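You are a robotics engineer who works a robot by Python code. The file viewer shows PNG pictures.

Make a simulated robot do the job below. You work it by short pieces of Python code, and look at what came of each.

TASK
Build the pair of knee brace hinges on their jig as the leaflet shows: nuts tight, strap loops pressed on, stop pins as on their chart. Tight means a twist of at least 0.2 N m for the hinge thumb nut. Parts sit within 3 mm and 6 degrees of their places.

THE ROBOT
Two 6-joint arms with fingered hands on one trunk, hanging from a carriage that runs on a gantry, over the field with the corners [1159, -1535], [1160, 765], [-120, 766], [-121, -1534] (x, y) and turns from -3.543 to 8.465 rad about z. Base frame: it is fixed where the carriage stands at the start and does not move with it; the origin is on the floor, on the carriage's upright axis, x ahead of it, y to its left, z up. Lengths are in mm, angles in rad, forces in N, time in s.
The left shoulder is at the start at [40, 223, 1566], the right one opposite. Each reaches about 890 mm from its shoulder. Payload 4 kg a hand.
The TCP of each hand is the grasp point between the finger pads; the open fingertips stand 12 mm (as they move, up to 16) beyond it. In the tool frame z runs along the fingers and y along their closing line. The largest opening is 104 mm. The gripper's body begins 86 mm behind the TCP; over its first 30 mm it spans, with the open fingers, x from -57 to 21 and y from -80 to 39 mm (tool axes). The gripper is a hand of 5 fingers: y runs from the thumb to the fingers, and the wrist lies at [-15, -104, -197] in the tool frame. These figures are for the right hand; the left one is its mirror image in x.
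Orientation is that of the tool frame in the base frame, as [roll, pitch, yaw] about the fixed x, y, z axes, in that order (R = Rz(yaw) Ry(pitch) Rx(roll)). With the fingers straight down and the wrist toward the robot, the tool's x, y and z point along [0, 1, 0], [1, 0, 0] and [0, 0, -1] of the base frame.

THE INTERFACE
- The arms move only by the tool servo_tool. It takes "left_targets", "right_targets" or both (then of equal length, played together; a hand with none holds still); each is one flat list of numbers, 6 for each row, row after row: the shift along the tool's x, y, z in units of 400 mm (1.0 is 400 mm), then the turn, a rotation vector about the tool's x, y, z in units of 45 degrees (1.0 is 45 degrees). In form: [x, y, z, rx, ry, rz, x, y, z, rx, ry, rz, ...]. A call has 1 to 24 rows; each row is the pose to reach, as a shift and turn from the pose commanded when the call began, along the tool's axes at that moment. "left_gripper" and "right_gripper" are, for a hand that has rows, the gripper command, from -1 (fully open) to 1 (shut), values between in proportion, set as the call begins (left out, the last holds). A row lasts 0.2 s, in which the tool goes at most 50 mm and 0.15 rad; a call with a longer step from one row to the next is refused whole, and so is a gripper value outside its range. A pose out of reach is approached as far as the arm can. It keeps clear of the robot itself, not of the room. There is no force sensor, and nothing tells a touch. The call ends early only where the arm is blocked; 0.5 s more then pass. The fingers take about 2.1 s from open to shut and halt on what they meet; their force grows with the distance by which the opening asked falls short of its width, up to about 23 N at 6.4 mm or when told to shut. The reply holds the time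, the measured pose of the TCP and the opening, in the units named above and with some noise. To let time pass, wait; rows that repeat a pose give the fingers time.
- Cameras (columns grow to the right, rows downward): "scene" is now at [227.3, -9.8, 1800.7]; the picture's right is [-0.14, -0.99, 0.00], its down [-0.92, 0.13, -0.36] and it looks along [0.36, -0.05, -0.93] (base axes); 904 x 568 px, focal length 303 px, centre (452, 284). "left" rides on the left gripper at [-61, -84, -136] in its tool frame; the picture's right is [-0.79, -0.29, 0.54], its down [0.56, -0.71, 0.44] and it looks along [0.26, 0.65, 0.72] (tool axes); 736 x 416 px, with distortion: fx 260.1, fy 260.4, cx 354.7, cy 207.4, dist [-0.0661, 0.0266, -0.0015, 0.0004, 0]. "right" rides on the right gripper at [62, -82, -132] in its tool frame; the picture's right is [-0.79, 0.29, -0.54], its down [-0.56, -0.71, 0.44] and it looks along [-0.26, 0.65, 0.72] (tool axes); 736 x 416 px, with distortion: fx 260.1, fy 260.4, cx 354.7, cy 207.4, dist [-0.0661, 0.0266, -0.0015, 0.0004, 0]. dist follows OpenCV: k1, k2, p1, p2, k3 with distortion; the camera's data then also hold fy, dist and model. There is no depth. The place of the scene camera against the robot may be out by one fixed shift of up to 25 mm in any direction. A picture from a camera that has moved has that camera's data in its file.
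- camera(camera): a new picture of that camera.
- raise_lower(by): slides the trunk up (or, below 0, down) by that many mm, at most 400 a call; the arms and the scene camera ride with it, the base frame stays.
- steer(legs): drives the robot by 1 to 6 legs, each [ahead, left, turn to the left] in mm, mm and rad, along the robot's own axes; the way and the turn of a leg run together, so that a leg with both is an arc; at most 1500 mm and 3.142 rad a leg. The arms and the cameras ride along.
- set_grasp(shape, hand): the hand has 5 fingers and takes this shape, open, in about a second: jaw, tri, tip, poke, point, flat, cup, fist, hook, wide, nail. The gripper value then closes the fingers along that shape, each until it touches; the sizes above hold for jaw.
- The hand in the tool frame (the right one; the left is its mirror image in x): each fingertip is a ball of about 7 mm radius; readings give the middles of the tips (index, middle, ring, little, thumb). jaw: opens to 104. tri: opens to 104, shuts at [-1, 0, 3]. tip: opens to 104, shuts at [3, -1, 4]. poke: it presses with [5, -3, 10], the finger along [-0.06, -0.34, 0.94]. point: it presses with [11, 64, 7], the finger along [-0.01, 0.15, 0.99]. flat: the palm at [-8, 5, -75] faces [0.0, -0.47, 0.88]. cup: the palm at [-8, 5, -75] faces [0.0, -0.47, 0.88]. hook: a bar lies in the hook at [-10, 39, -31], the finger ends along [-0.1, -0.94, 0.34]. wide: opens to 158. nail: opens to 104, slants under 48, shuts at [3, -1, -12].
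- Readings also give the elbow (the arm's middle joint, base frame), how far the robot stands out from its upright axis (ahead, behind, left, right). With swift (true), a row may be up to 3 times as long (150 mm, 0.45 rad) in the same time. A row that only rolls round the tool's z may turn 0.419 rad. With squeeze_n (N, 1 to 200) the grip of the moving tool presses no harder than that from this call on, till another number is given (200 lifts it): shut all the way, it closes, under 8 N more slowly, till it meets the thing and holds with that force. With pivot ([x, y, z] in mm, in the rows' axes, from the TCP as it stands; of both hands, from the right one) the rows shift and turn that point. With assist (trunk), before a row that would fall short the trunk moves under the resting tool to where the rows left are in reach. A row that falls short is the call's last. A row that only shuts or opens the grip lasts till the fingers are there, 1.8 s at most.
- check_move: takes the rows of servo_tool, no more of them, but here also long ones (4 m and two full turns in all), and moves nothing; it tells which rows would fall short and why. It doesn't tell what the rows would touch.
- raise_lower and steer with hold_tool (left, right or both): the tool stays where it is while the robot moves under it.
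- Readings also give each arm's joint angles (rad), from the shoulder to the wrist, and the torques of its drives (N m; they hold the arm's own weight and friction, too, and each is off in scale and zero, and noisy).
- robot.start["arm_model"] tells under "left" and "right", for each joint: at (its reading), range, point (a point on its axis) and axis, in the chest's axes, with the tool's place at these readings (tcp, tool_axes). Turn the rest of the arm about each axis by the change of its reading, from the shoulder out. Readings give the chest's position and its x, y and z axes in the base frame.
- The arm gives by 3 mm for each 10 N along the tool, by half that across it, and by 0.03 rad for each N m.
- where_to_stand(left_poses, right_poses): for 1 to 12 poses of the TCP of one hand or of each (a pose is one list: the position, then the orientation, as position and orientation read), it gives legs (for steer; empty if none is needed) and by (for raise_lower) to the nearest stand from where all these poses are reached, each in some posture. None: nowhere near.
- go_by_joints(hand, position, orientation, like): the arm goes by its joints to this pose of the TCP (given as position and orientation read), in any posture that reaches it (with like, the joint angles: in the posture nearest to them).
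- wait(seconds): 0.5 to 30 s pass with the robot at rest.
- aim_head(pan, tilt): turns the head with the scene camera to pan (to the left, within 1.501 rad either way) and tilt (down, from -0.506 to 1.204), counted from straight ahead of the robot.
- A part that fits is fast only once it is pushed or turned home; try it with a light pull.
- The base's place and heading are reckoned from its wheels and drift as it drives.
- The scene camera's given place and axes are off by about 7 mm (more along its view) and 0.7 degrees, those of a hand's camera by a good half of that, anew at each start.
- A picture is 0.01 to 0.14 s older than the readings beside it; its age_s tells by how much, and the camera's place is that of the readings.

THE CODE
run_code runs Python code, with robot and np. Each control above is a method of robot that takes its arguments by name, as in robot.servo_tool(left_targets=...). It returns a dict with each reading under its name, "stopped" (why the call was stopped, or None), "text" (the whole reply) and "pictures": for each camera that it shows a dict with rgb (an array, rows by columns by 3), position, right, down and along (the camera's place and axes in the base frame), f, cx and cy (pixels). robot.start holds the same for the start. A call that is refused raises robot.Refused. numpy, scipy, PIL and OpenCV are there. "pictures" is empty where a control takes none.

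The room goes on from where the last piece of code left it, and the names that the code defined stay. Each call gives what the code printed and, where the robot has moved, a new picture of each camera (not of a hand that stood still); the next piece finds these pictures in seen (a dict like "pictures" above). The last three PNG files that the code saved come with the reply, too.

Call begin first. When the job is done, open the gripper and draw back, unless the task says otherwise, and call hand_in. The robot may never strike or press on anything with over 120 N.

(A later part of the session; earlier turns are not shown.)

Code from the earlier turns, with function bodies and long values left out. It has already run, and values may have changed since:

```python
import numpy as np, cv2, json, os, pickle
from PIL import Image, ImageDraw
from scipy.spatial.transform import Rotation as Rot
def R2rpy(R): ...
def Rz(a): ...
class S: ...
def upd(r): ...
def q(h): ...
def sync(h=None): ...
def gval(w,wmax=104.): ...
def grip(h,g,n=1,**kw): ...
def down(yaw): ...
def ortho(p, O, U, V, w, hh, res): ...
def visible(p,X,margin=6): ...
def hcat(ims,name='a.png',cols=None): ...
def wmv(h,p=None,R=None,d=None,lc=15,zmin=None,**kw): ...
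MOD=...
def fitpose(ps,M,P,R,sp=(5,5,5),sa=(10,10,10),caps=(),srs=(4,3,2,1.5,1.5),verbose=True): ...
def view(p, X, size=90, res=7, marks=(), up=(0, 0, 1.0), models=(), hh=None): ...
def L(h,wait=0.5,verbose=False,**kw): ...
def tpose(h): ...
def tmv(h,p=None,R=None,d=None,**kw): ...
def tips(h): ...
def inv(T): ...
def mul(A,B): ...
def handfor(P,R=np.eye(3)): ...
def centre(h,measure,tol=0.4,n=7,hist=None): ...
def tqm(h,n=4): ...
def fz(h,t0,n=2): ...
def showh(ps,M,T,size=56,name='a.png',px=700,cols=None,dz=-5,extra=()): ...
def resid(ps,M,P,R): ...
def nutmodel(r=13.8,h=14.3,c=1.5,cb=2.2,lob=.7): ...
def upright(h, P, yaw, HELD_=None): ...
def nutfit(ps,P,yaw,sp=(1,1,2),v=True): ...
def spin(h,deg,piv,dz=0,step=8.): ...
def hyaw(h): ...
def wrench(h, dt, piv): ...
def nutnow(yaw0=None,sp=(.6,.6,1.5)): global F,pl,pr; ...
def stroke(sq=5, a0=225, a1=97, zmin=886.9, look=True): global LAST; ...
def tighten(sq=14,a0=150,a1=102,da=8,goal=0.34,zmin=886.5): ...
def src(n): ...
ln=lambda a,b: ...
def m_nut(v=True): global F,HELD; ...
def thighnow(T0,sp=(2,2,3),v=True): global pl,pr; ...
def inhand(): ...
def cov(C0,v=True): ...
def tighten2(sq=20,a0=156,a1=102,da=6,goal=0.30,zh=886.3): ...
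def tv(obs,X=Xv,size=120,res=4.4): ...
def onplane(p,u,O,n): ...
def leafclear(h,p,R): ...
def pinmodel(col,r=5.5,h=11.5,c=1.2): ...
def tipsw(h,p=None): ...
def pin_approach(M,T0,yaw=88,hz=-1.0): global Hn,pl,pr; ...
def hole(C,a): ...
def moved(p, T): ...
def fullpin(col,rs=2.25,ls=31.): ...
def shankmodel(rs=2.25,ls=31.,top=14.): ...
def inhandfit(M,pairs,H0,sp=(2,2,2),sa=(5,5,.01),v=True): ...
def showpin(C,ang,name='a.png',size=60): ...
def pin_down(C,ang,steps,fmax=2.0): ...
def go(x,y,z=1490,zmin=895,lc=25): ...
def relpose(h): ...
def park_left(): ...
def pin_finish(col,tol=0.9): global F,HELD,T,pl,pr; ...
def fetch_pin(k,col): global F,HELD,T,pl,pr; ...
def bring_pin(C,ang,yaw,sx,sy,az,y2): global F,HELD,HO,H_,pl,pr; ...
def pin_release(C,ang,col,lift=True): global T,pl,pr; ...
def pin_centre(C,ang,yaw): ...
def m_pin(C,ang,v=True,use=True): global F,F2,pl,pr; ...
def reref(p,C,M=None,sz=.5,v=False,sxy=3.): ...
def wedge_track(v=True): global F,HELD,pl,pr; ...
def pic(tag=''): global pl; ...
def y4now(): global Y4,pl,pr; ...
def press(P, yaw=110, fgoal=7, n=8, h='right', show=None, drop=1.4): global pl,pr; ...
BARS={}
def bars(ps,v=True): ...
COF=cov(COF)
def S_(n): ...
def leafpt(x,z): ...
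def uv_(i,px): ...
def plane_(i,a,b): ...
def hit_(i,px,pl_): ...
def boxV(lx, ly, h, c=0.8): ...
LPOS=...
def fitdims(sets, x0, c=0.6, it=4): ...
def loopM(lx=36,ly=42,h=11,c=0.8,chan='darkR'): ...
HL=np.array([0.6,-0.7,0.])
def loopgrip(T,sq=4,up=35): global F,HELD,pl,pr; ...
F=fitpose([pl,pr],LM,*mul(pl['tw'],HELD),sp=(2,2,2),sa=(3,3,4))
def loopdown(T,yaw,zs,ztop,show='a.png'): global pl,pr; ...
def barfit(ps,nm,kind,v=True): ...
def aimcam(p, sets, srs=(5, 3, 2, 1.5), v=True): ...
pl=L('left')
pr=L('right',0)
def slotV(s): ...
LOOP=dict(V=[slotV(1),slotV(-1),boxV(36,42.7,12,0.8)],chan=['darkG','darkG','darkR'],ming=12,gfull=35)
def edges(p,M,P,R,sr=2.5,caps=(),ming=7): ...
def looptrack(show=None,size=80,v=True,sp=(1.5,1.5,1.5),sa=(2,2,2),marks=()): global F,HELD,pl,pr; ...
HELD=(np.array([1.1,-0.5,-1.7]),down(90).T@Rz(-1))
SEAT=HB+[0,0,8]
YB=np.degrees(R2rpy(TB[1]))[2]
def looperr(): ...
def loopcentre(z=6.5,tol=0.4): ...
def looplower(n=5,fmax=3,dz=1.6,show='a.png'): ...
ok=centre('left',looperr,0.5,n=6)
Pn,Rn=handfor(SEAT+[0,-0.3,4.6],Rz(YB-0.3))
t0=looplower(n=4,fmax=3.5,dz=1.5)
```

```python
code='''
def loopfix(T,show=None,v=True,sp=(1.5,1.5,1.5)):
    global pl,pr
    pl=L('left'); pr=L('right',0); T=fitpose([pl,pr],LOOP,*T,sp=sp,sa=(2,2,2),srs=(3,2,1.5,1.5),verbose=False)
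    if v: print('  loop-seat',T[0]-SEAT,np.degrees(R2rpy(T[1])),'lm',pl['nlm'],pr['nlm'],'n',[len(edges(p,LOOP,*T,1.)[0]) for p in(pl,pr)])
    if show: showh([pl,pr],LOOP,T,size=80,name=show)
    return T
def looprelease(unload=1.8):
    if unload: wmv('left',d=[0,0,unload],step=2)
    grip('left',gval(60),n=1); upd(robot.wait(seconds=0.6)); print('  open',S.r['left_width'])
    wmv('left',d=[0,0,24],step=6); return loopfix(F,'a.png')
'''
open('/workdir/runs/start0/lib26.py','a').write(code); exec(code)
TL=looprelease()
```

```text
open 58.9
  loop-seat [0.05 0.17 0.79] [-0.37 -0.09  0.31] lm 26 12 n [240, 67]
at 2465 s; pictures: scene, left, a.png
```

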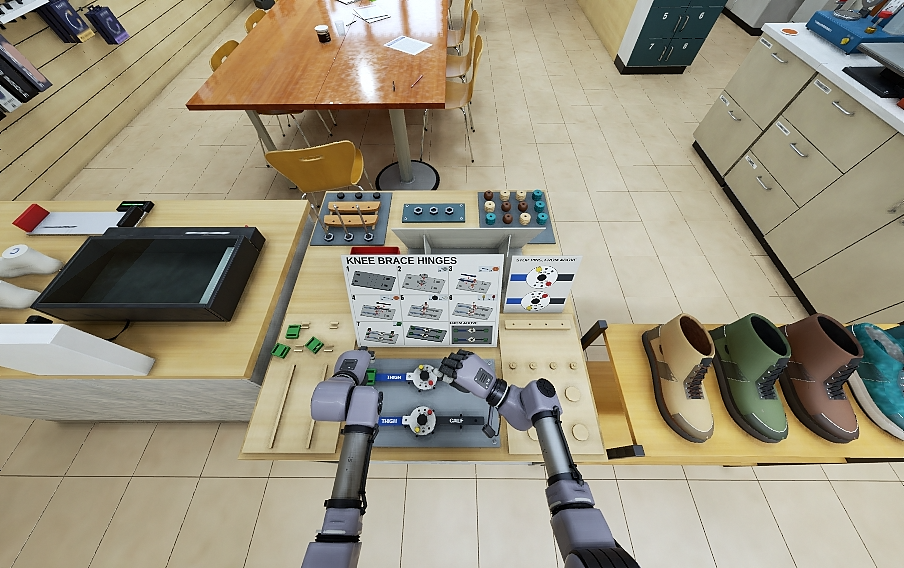

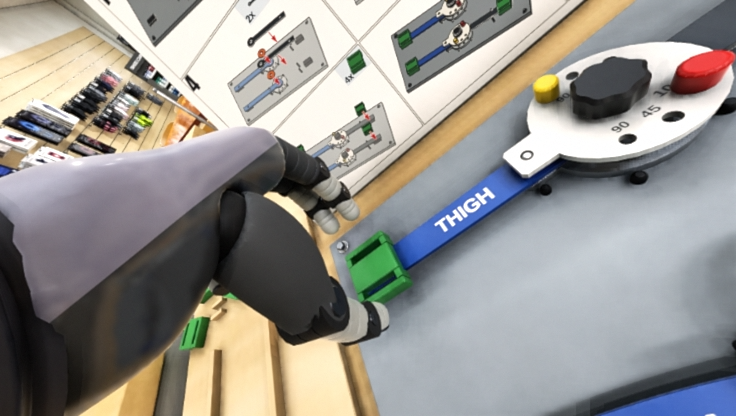

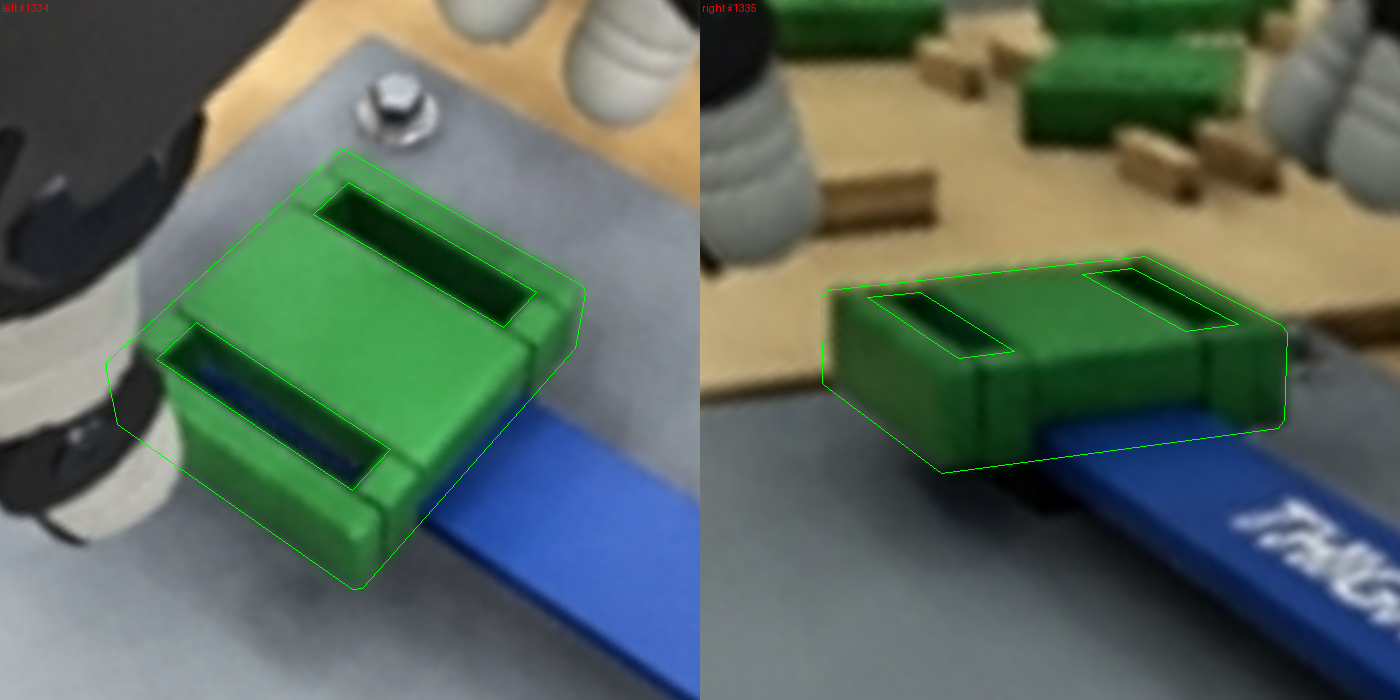

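```python
code='''
def topoke(h='left'):
    upd(robot.set_grasp(shape='poke',hand=h)); grip(h,1,n=1,squeeze_n=200); upd(robot.wait(seconds=1.0)); sync(h)
def loopz(T):
    o=L('right',0); return fitpose([o],LOOP,*T,sp=(.1,.3,1.5),sa=(1,1,.3),srs=(3,2,1.5,1.5),verbose=False),o
def looppress(T,fgoal=15,n=12,drop=1.5,yaw=90,h='left',ims=None):
    Rh=down(yaw); tp=tips(h)[0]+[0,0,8.3]; P=T[0].copy()
    tmv(h,P-Rh@tp+[0,0,16],Rh,step=12); p=L(h); wmv(h,d=P+[0,0,3.5]-(p['tw'][0]+p['tw'][1]@tp),step=4); t0=tqm(h,3)
    Z,o=loopz(T); print('    before z %.2f'%(Z[0][2]-SEAT[2]))
    if ims is not None: ims.append(view(o,SEAT,70,7))
    for k in range(n):
        wmv(h,d=[0,0,-drop],step=drop); f,dt=fz(h,t0,2); p=L(h,0); e=p['tw'][0]+p['tw'][1]@(tips(h)[0]+[0,0,8.3])-P; Z,o=loopz(T)
        print('   ',k,'tip-top',e,'force',f,'loop z %.2f'%(Z[0][2]-SEAT[2]),np.degrees(R2rpy(Z[1]))[:2])
        if f[2]>fgoal or np.hypot(f[0],f[1])>0.45*max(f[2],8) or np.abs(e[:2]).max()>6: break
    if ims is not None: ims.append(view(o,SEAT,70,7))
    wmv(h,d=[0,0,12],step=3); wmv(h,d=[0,0,20],step=10)
    Z,o=loopz(T); print('    after z %.2f'%(Z[0][2]-SEAT[2]))
    if ims is not None: ims.append(view(o,SEAT,70,7))
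'''
open('/workdir/runs/start0/lib26.py','a').write(code); exec(code)
wmv('left',d=[0,0,25],step=12); topoke(); print(tips('left'))
ims=[]; looppress(TL,fgoal=18,n=14,ims=ims); hcat(ims,'a.png')
```

```text
[[ -4.   -0.6   3. ]
 [ 10.   -4.  -46.9]
 [ 26.1  -7.4 -55.6]
 [ 41.2 -10.5 -62.2]
 [ -5.8  -2.1 -40.8]]
    before z 1.07
    0 tip-top [-0.14 -0.19  0.94] force [0.04 0.12 0.08] loop z 1.03 [ 0.   -0.69]
    1 tip-top [ 1.05 -2.45  1.42] force [0.12 0.1  1.77] loop z 0.93 [ 0.03 -0.61]
    2 tip-top [ 1.1  -2.51  0.97] force [ 0.44 -1.05  4.88] loop z 1.05 [-0.28 -0.87]
    3 tip-top [ 1.43 -1.69 -0.79] force [ 1.2  -2.9  10.34] loop z 0.94 [-0.09 -0.68]
    4 tip-top [ 1.34 -1.85 -1.3 ] force [ 1.29 -4.57 14.69] loop z 1.02 [-0.34 -0.94]
    5 tip-top [ 0.91 -1.39 -0.5 ] force [ 1.91 -6.04 17.28] loop z 1.02 [-0.29 -0.68]
    6 tip-top [1.58 1.06 1.19] force [ 2.79 -5.36 18.93] loop z 0.88 [-0.02 -0.45]
    after z 1.08
at 2487 s; pictures: scene, left, a.png
```

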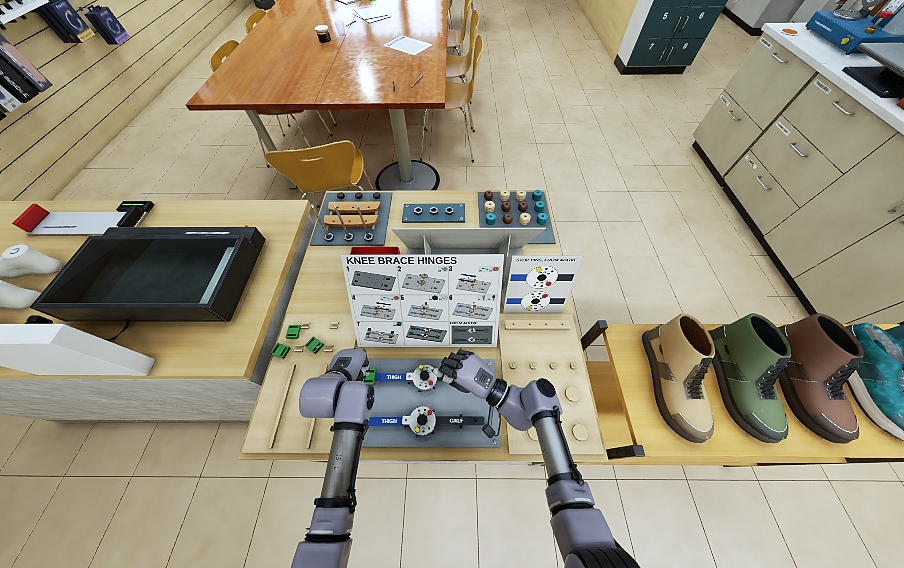

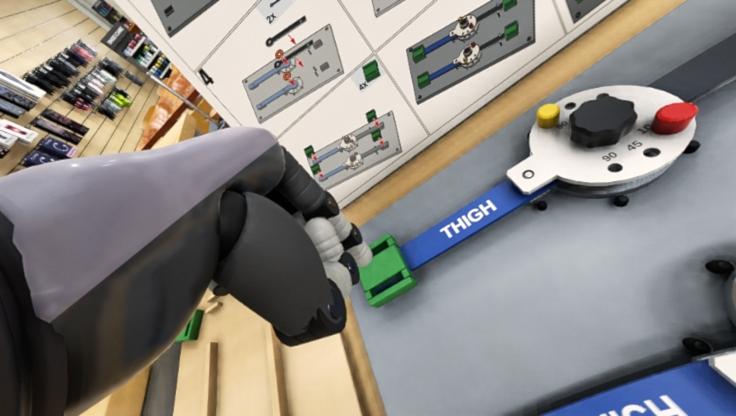

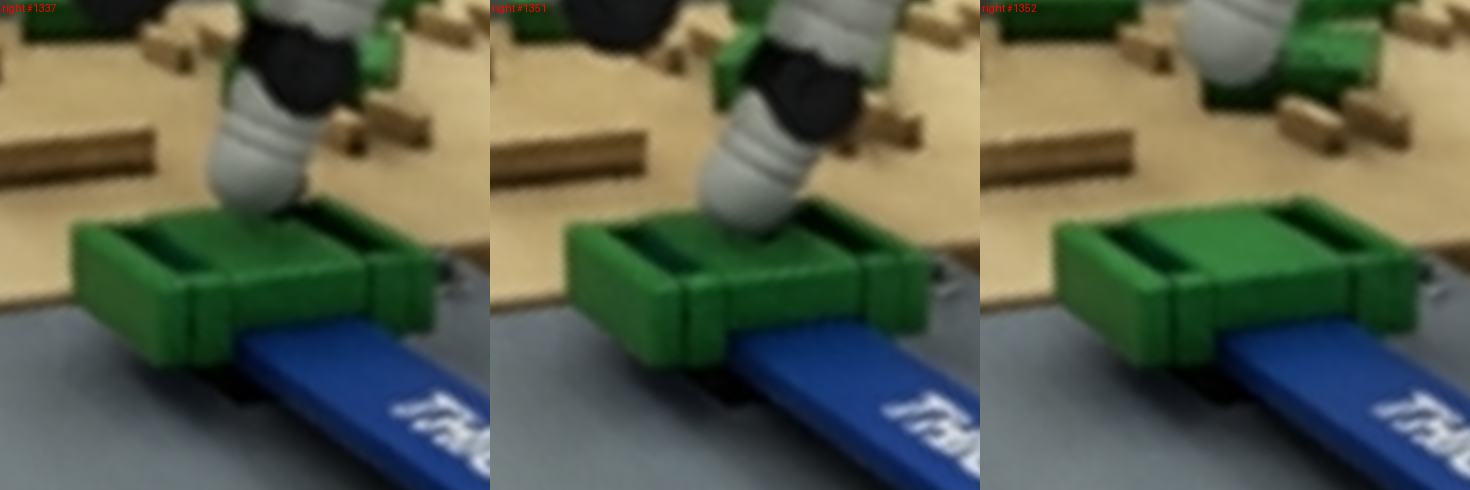

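```python
code='''
def totri(w=60,h='left'):
    upd(robot.set_grasp(shape='tri',hand=h)); grip(h,gval(w),n=1); upd(robot.wait(seconds=1.2)); sync(h)
def looppull(T,nm,kind,up=3.,ims=None):
    global HELD,F
    Rh=down(90+np.degrees(R2rpy(T[1]))[2]); P=T[0]-Rh@HL
    tmv('left',P+[0,0,22],Rh,step=12); L('left'); tmv('left',P+[0,0,8],Rh,step=6); L('left'); tmv('left',P+[0,0,-1],Rh,step=4)
    def er():
        p=L('left'); return (p['tw'][0]-P)[:2]
    centre('left',er,0.8,n=3)
    grip('left',1,n=1,squeeze_n=4); upd(robot.wait(seconds=0.5)); t0=tqm('left',2)
    p=L('left',0); HELD=mul(inv(p['tw']),T); TB=BARS[(nm,kind)]; M=dict(MOD[kind]); E=M['E']; M['E']=E[(np.abs(E[:,0])>70)&(np.abs(E[:,0])<(138 if kind=='thigh' else 118))]
    for k in range(3):
        if k: wmv('left',d=[0,0,up/2],step=2)
        f=fz('left',t0,2)[0] if k else np.zeros(3); looptrack(v=False)
        B=fitpose([pl,pr],M,*TB,sp=(.05,.5,.5),sa=(1,1.5,1),verbose=False); hz=(B[0]+B[1]@[-158 if kind=='thigh' else 137.7,0,0])[2]
        print('   pull',k,'loop',F[0]-SEAT,'bar at hole z %.2f'%hz,'loop-bar %.2f'%(F[0][2]-hz),'f',f)
        if ims is not None: ims.append(view(pr,SEAT,70,7))
    wmv('left',d=[0,0,-up],step=1.5); looptrack(v=False); print('   back',F[0]-SEAT,fz('left',t0,2)[0])
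'''
open('/workdir/runs/start0/lib26.py','a').write(code); exec(code)
wmv('left',d=[0,0,15],step=12); totri()
ims=[]; looppull(TL,'far','thigh',ims=ims); hcat(ims,'b.png')
```

```text
centre 0 err [0.65 0.94]
   centre 1 err [-0.13 -0.84]
   centre 2 err [-0.19 -1.01]
   pull 0 loop [-0.28 -1.73  0.95] bar at hole z 862.81 loop-bar 8.99 f [0. 0. 0.]
   pull 1 loop [-0.13 -2.    2.34] bar at hole z 864.02 loop-bar 9.16 f [ 0.53 -0.77 -0.15]
   pull 2 loop [-0.05 -1.28  3.65] bar at hole z 865.24 loop-bar 9.26 f [ 0.56 -1.22  0.51]
   back [-0.05 -1.64  1.08] [ 0.59 -0.9   1.53]
at 2509 s; pictures: scene, left, b.png
```

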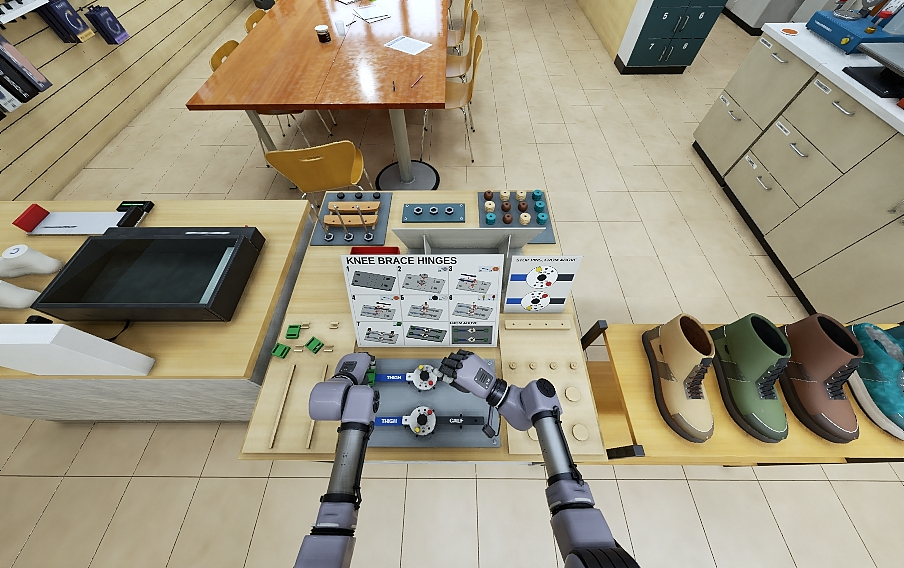

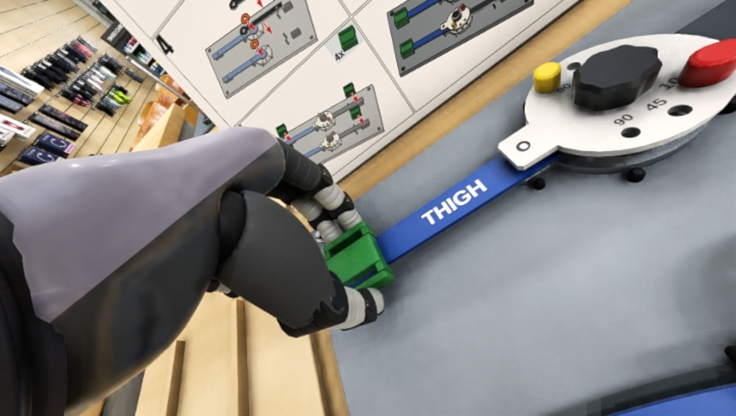

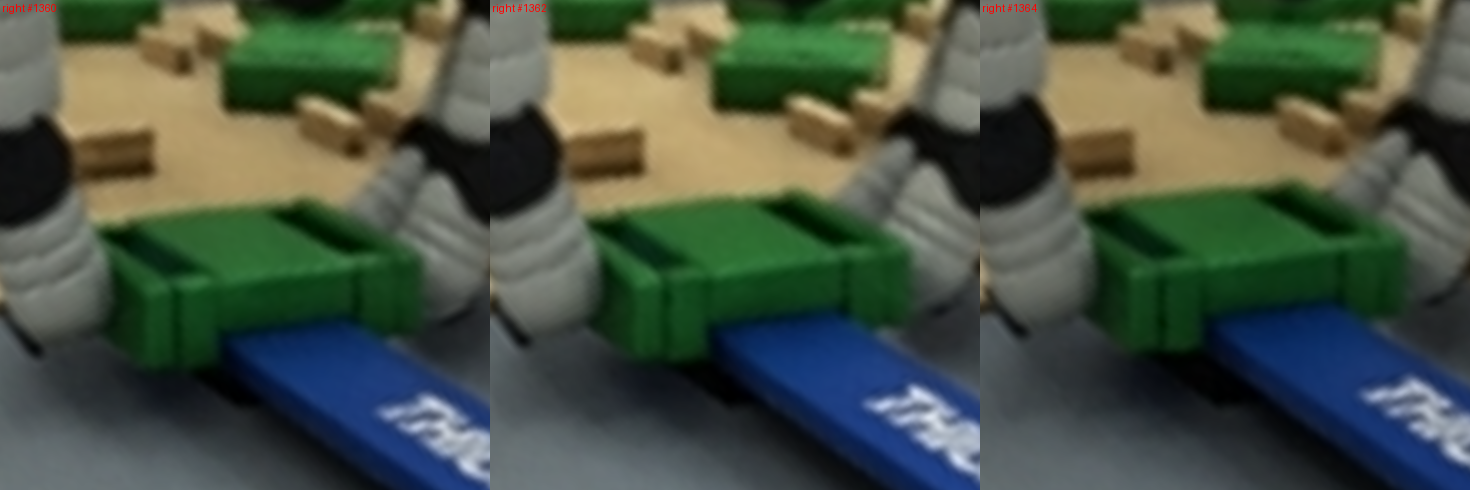

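```python
TL=looprelease(unload=0.); LOOPS={('far','thigh'):TL}
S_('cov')
c_=fitpose([pl,pr],MOD['cover'],*COF,sp=(1.5,1.5,1.5),sa=(2,2,3)); print(COF[0],np.degrees(R2rpy(COF[1])))
```

```text
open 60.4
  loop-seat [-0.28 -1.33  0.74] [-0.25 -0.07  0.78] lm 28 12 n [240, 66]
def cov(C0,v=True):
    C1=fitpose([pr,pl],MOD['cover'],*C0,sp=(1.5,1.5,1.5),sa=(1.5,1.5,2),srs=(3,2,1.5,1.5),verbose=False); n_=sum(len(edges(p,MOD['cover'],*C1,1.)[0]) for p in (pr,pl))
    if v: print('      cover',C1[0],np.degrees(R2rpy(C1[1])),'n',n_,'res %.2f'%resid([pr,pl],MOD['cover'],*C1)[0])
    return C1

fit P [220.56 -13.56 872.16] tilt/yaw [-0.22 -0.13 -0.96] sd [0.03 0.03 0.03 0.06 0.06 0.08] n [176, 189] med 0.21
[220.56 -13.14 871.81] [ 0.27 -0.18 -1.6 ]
at 2513 s; pictures: scene, left, a.png
```

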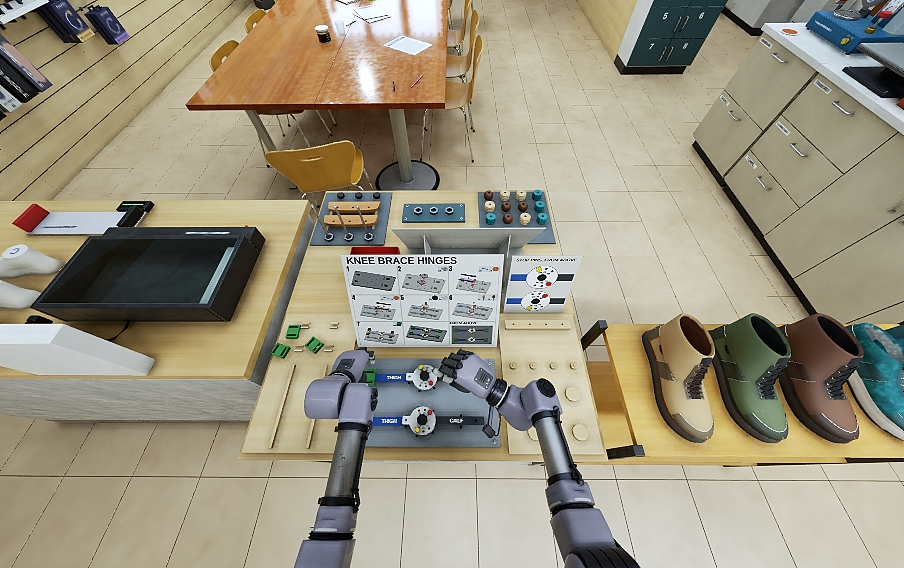

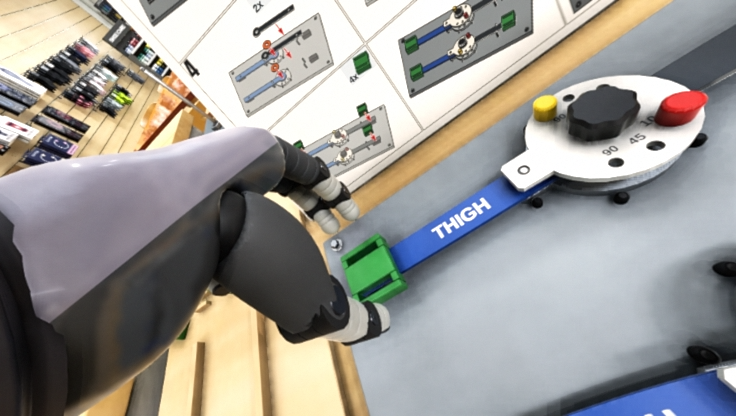

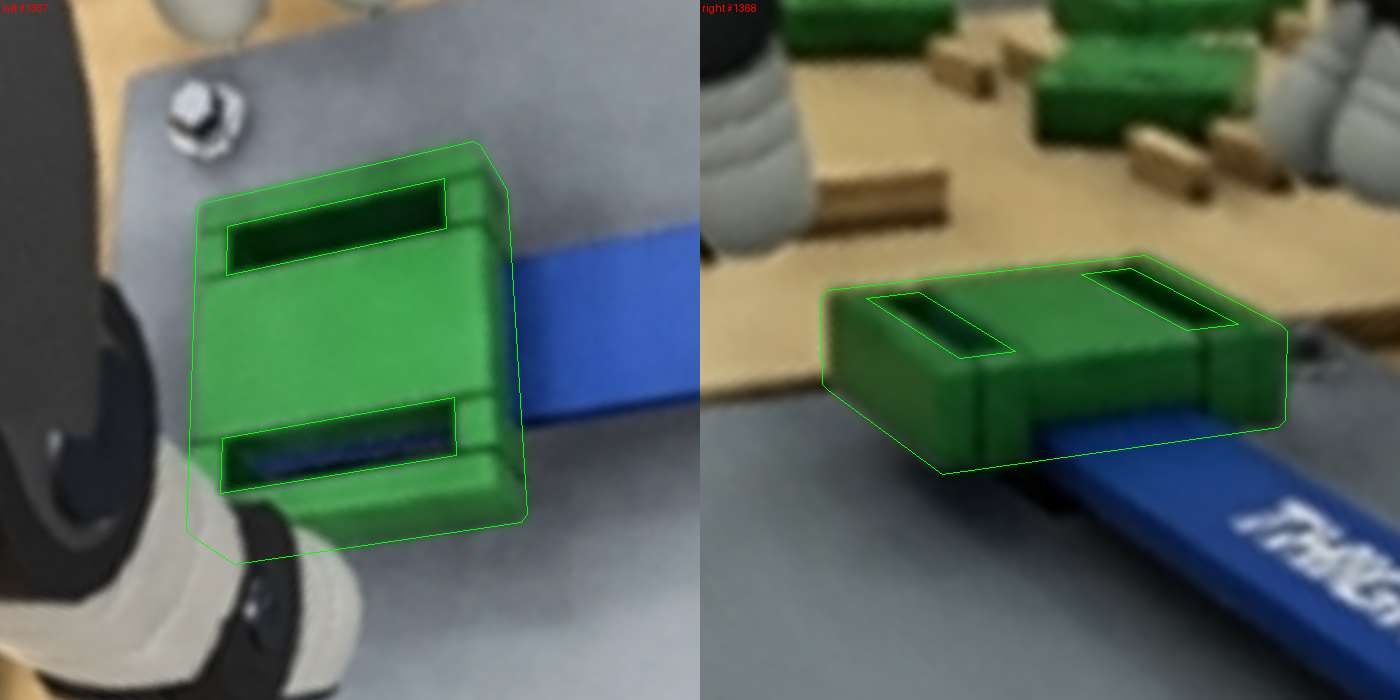

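```python
wmv('left',[20,0,960],down(90)); go(165,-428)
wmv('left',[-225,150,935],down(90),zmin=905); p1=L('left'); pr=L('right',0)
wmv('left',[-235,110,945],down(75),zmin=905); p2=L('left')
wmv('left',[-170,150,925],down(95),zmin=900); p3=L('left')
LPOS['C']=(np.array([-197,127,858.8]),Rz(0)); LPOS['D']=(np.array([-217,67,858.8]),Rz(73))
for k in 'BCD':
    ps=[p for p in (p1,p2,p3) if visible(p,LPOS[k][0],10)]
    LPOS[k]=fitpose(ps,LOOP,*LPOS[k],sp=(5,5,2),sa=(2,2,8),srs=(7,5,3,2,1.5))
def boardmap(p,z=854.5):
    im=Image.fromarray(ortho(p,[-280,170,z],[1,0,0],[0,-1,0],230,150,3.3)); D=ImageDraw.Draw(im)
    for x in range(-280,-50,20): D.line([((x+280)*3.3,0),((x+280)*3.3,8)],fill=(255,0,0)); D.text(((x+280)*3.3+2,8),str(x),fill=(255,0,0))
    for y in range(160,20,-20): D.line([(0,(170-y)*3.3),(8,(170-y)*3.3)],fill=(255,0,0)); D.text((10,(170-y)*3.3-5),str(y),fill=(255,0,0))
    return im
hcat([boardmap(p) for p in (p1,p2,p3)]+[view(pr,[-170,100,855],230,3.3,hh=150)],'a.png',2)
```

```text
stand [ 165.59 -425.46 1492.48] hd 89.49
RELOC FAILED
fit P [-119.8    86.68  857.22] tilt/yaw [ 3.35  0.09 56.81] sd [0.02 0.02 0.06 0.24 0.22 0.06] n [391, 264, 387] med 0.43
fit P [-196.41  130.28  858.28] tilt/yaw [-0.08  0.03  1.1 ] sd [0.04 0.05 0.13 0.18 0.37 0.13] n [275, 237] med 0.18
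fit P [-217.61   68.55  859.31] tilt/yaw [-0.16  0.93 71.8 ] sd [0.04 0.05 0.17 0.4  0.27 0.11] n [300, 283] med 0.39
at 2523 s; pictures: scene, right, left, a.png
```

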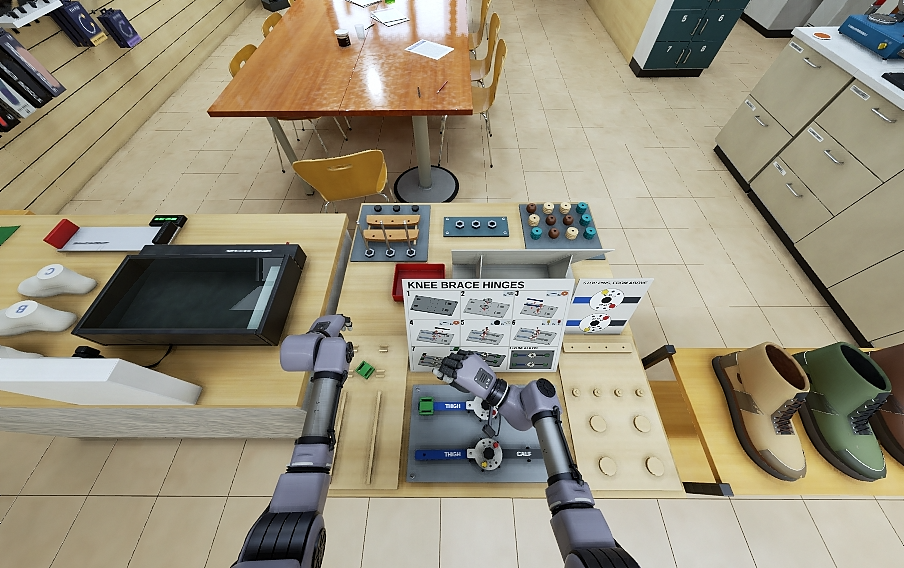

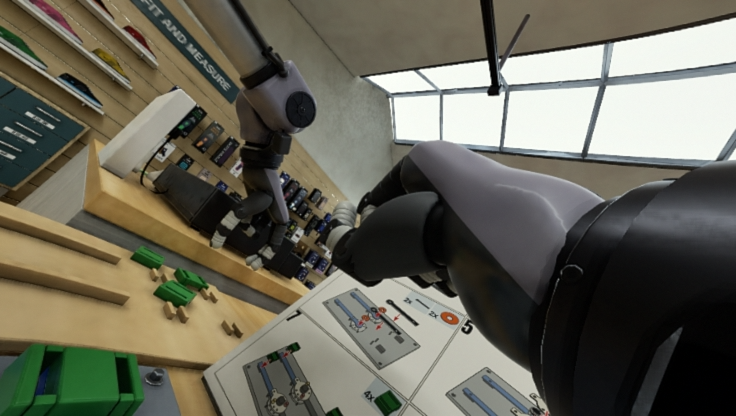

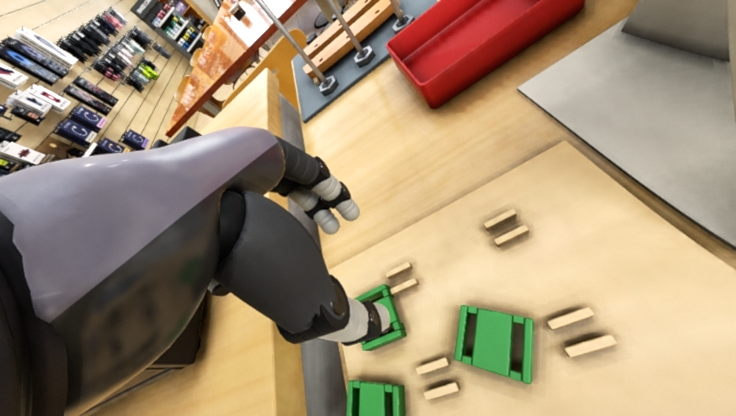

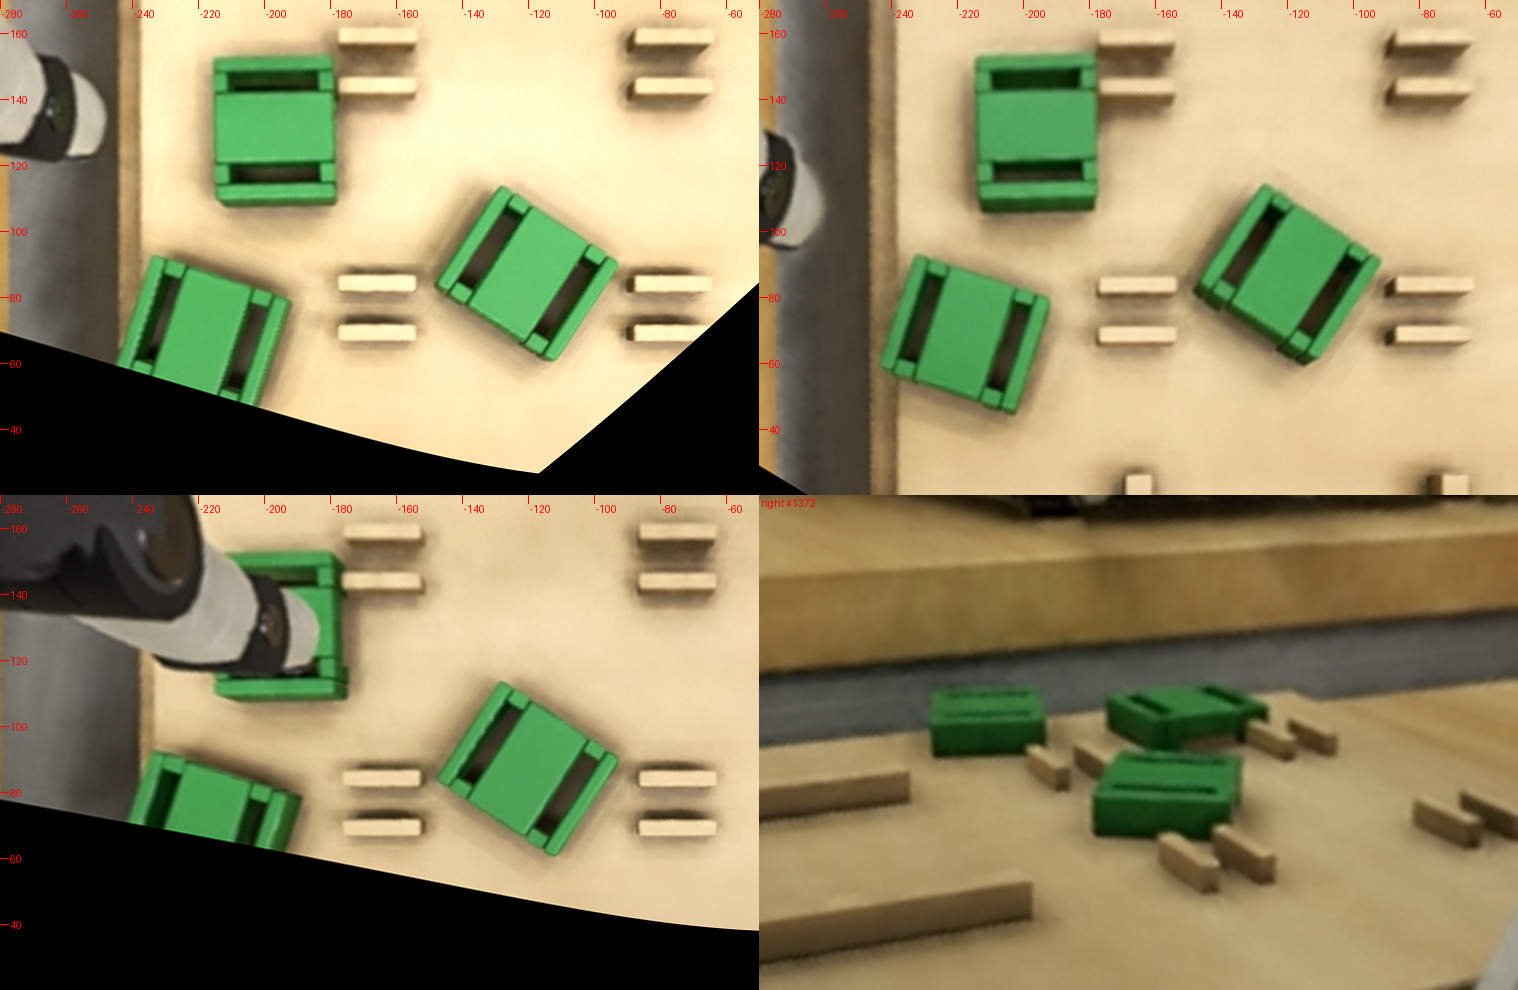

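```python
pA,pB=S.pics[1278],S.pics[1279]; t_,R_=pA['tw']
im=Image.fromarray(ortho(pB,t_+[0,-2,4]+R_@[0,-80,-100],R_[:,1],R_[:,2],160,125,5)); D=ImageDraw.Draw(im)
for y in range(-80,81,10): D.line([((y+80)*5,0),((y+80)*5,625)],fill=(255,255,0) if y%50 else (255,0,0)); D.text(((y+80)*5+2,2),str(y),fill=(255,0,0))
for z in range(-100,25,10): D.line([(0,(z+100)*5),(800,(z+100)*5)],fill=(255,255,0) if z else (255,0,0)); D.text((2,(z+100)*5+2),str(z),fill=(255,0,0))
im.save('a.png')
mk=[(np.array([[x,0,897],[x,200,897]]),c) for x,c in((-275,(255,0,0)),(-280,(0,0,255)))]+[(np.array([[-275,0,865],[-275,200,865]]),(255,0,0))]
hcat([view(p,[-275,110,890],160,3.2,marks=mk) for p in (p1,p3,pr)],'b.png')
```

```text
at 2523 s; pictures: a.png, b.png
```

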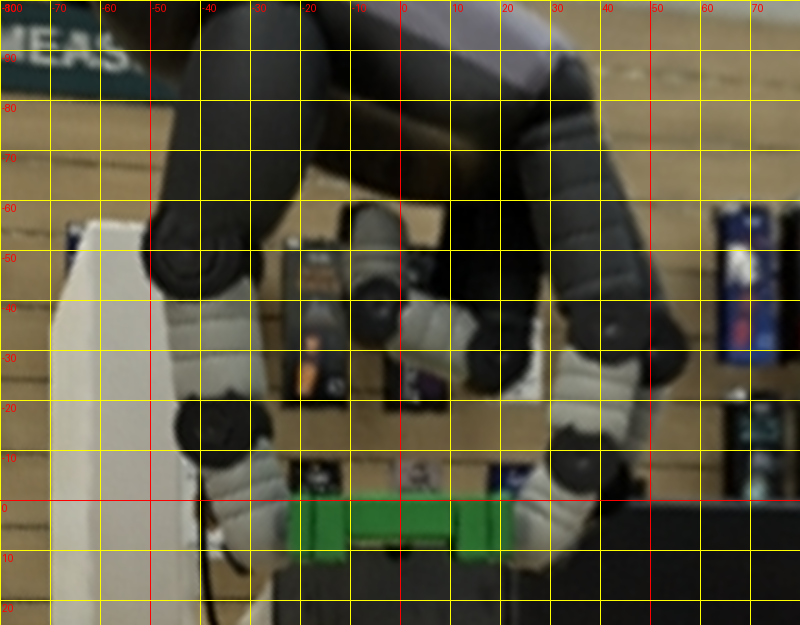

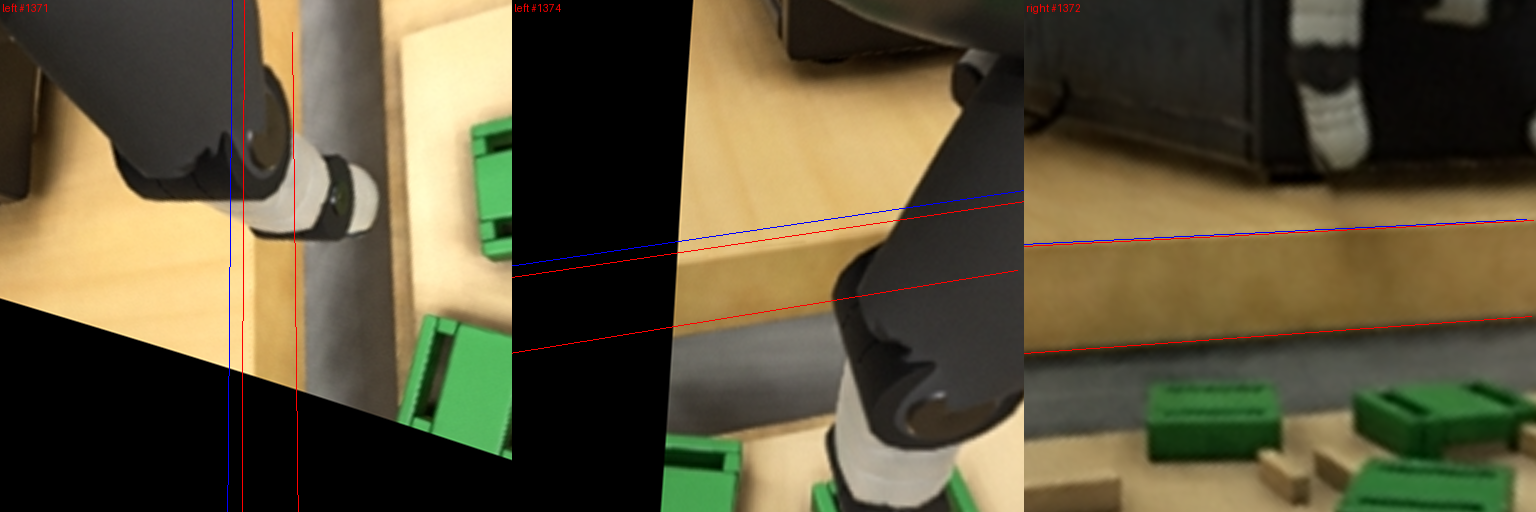

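```python
code='''
def loopdown(T,yaw,zs,ztop=858.8,hl=None,fmax=1.5,show='a.png'):
    global pl,pr
    t0=None; hl=HL if hl is None else np.array(hl,float); Rh=down(yaw); corr=np.zeros(3)
    for k,z in enumerate(zs):
        P=T[0]-Rh@hl+corr; P[2]=z
        if k>=3: wmv('left',d=[0,0,z-zs[k-1]],step=2)
        else: wmv('left',P,Rh,step=15 if k==0 else 5)
        pl=L('left')
        T=fitpose([pl],LOOP,np.r_[T[0][:2],ztop],Rz(np.degrees(R2rpy(T[1]))[2]),sp=(3,3,.2),sa=(.2,.2,3),verbose=False); rel=mul(inv(pl['tw']),T)
        if k<=1: t0=tqm('left',2) if k==1 else None; f=np.zeros(3)
        else: f=fz('left',t0,2)[0]
        print(' z',z,'loop',T[0],'yaw %.1f'%np.degrees(R2rpy(T[1]))[2],'in hand',rel[0],'f',f)
        if f[2]>fmax: break
    pr=L('right',0); showh([pl,pr],LOOP,T,size=100,name=show); return T
def loopgrip(T,sq=4,up=35):
    global HELD,F,pl,pr
    grip('left',1,n=1,squeeze_n=sq); upd(robot.wait(seconds=0.5)); print('width',S.r['left_width'],tips('left')[[0,1,4]].tolist())
    pl=L('left',0); T=fitpose([pl],LOOP,*T,sp=(3,3,.3),sa=(1,1,4),verbose=False); HELD=mul(inv(pl['tw']),T); print(' held',HELD[0],np.degrees(R2rpy(down(90)@HELD[1])))
    wmv('left',d=[0,0,10],step=4); wmv('left',d=[0,0,up-10],step=8)
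    pl=L('left'); pr=L('right',0); F=fitpose([pl],LOOP,*mul(pl['tw'],HELD),sp=(2,2,.7),sa=(3,3,4),verbose=False); HELD=mul(inv(pl['tw']),F)
    print(' held',HELD[0],np.degrees(R2rpy(down(90)@HELD[1])),'width',S.r['left_width']); showh([pl,pr],LOOP,F,size=100)
'''
open('/workdir/runs/start0/lib26.py','a').write(code); exec(code)
wmv('left',[-198,130,915],down(91),zmin=895); grip('left',gval(55),n=6); print(S.r['left_width'])
TC=loopdown(LPOS['C'],91,[882,868,863.5,862,860.6,859.4],hl=[-0.5,-0.7,0])
```

```text
55.0
 z 882 loop [-196.38  129.61  858.55] yaw 1.2 in hand [ 0.51  1.13 22.53] f [0. 0. 0.]
 z 868 loop [-196.87  131.11  858.9 ] yaw 1.1 in hand [0.57 1.6  9.27] f [0. 0. 0.]
 z 863.5 loop [-197.98  130.23  858.71] yaw 1.1 in hand [0.19 0.21 4.87] f [ 0.09 -0.33  0.59]
 z 862 loop [-195.72  130.86  858.28] yaw 1.1 in hand [-0.07 -0.17  2.1 ] f [ 0.11 -0.54  0.78]
 z 860.6 loop [-195.68  131.28  859.07] yaw 1.2 in hand [0.58 0.66 2.51] f [ 0.07 -0.57  0.85]
 z 859.4 loop [-196.07  131.38  858.78] yaw 1.1 in hand [ 0.18 -0.04  1.4 ] f [-0.08  0.28  2.23]
at 2538 s; pictures: scene, left, a.png
```

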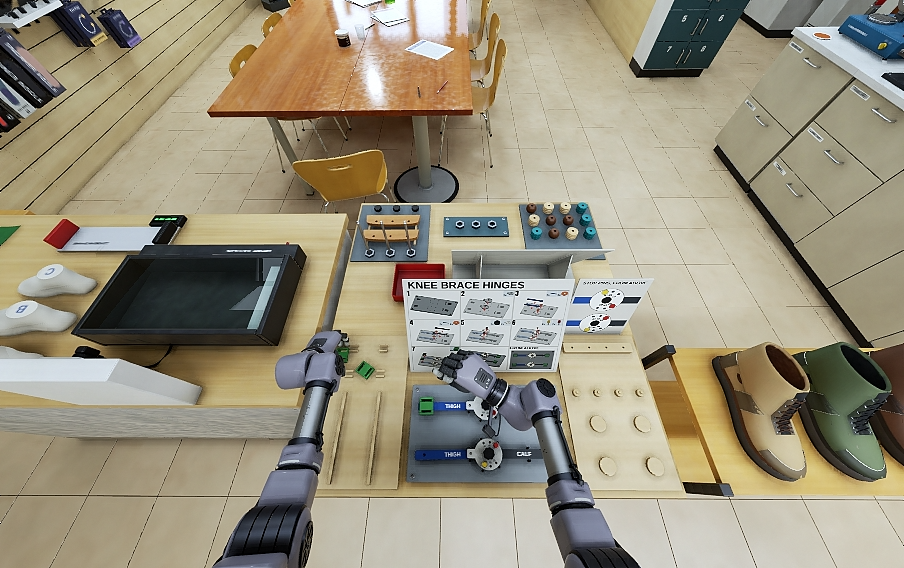

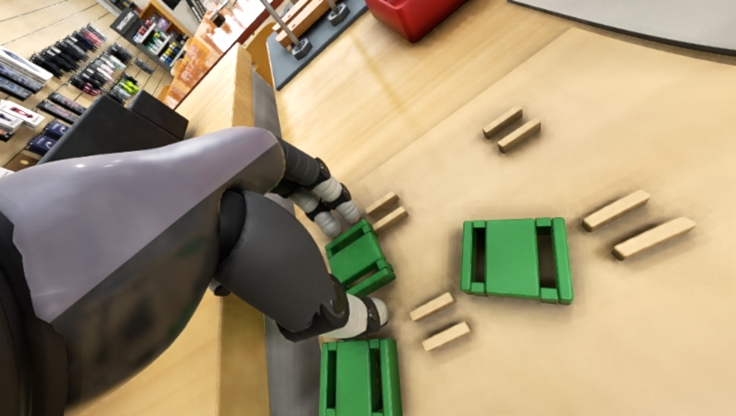

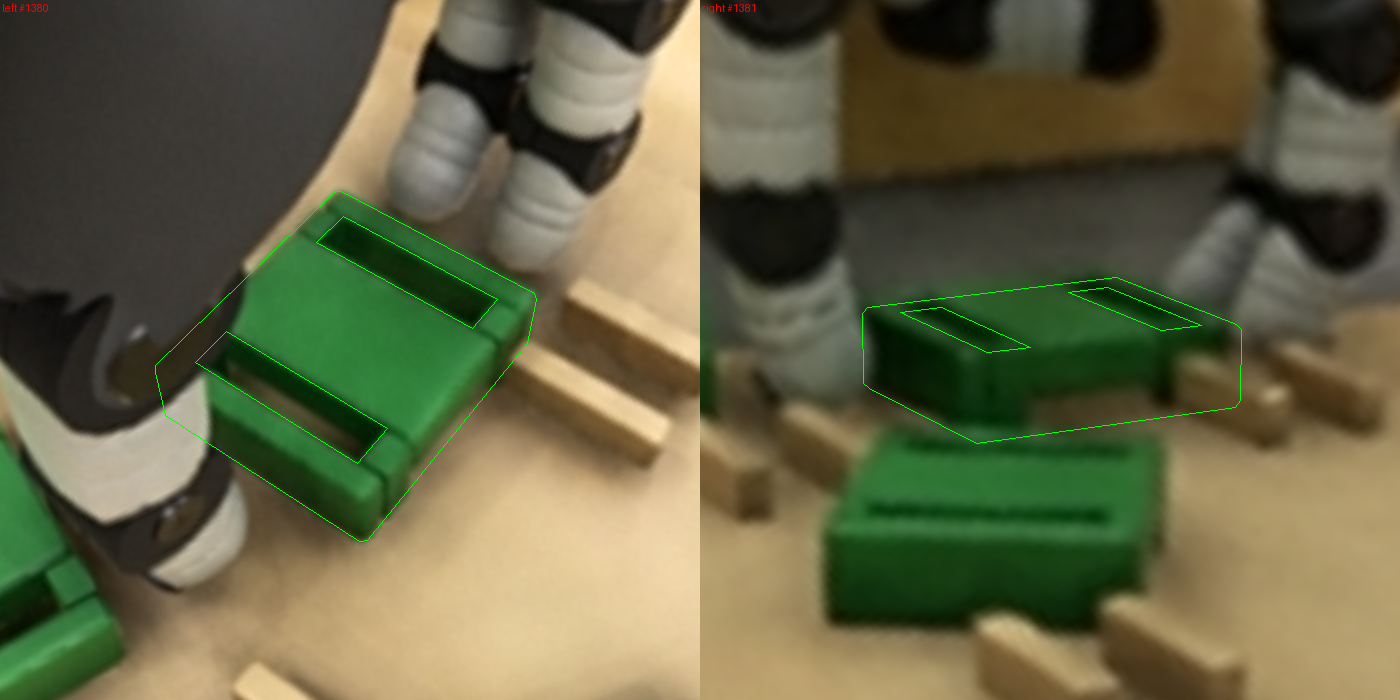

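```python
loopgrip(TC,sq=4,up=40)
```

```text
width 38.2 [[-7.2, 22.1, 4.3], [9.4, 21.6, 3.8], [-0.1, -33.3, 2.4]]
 held [ 0.09 -3.97  1.41] [-0.18  0.29  0.8 ]
 held [-0.   -3.02  1.08] [-1.44 -0.47  1.41] width 38.2
at 2542 s; pictures: scene, left, a.png
```

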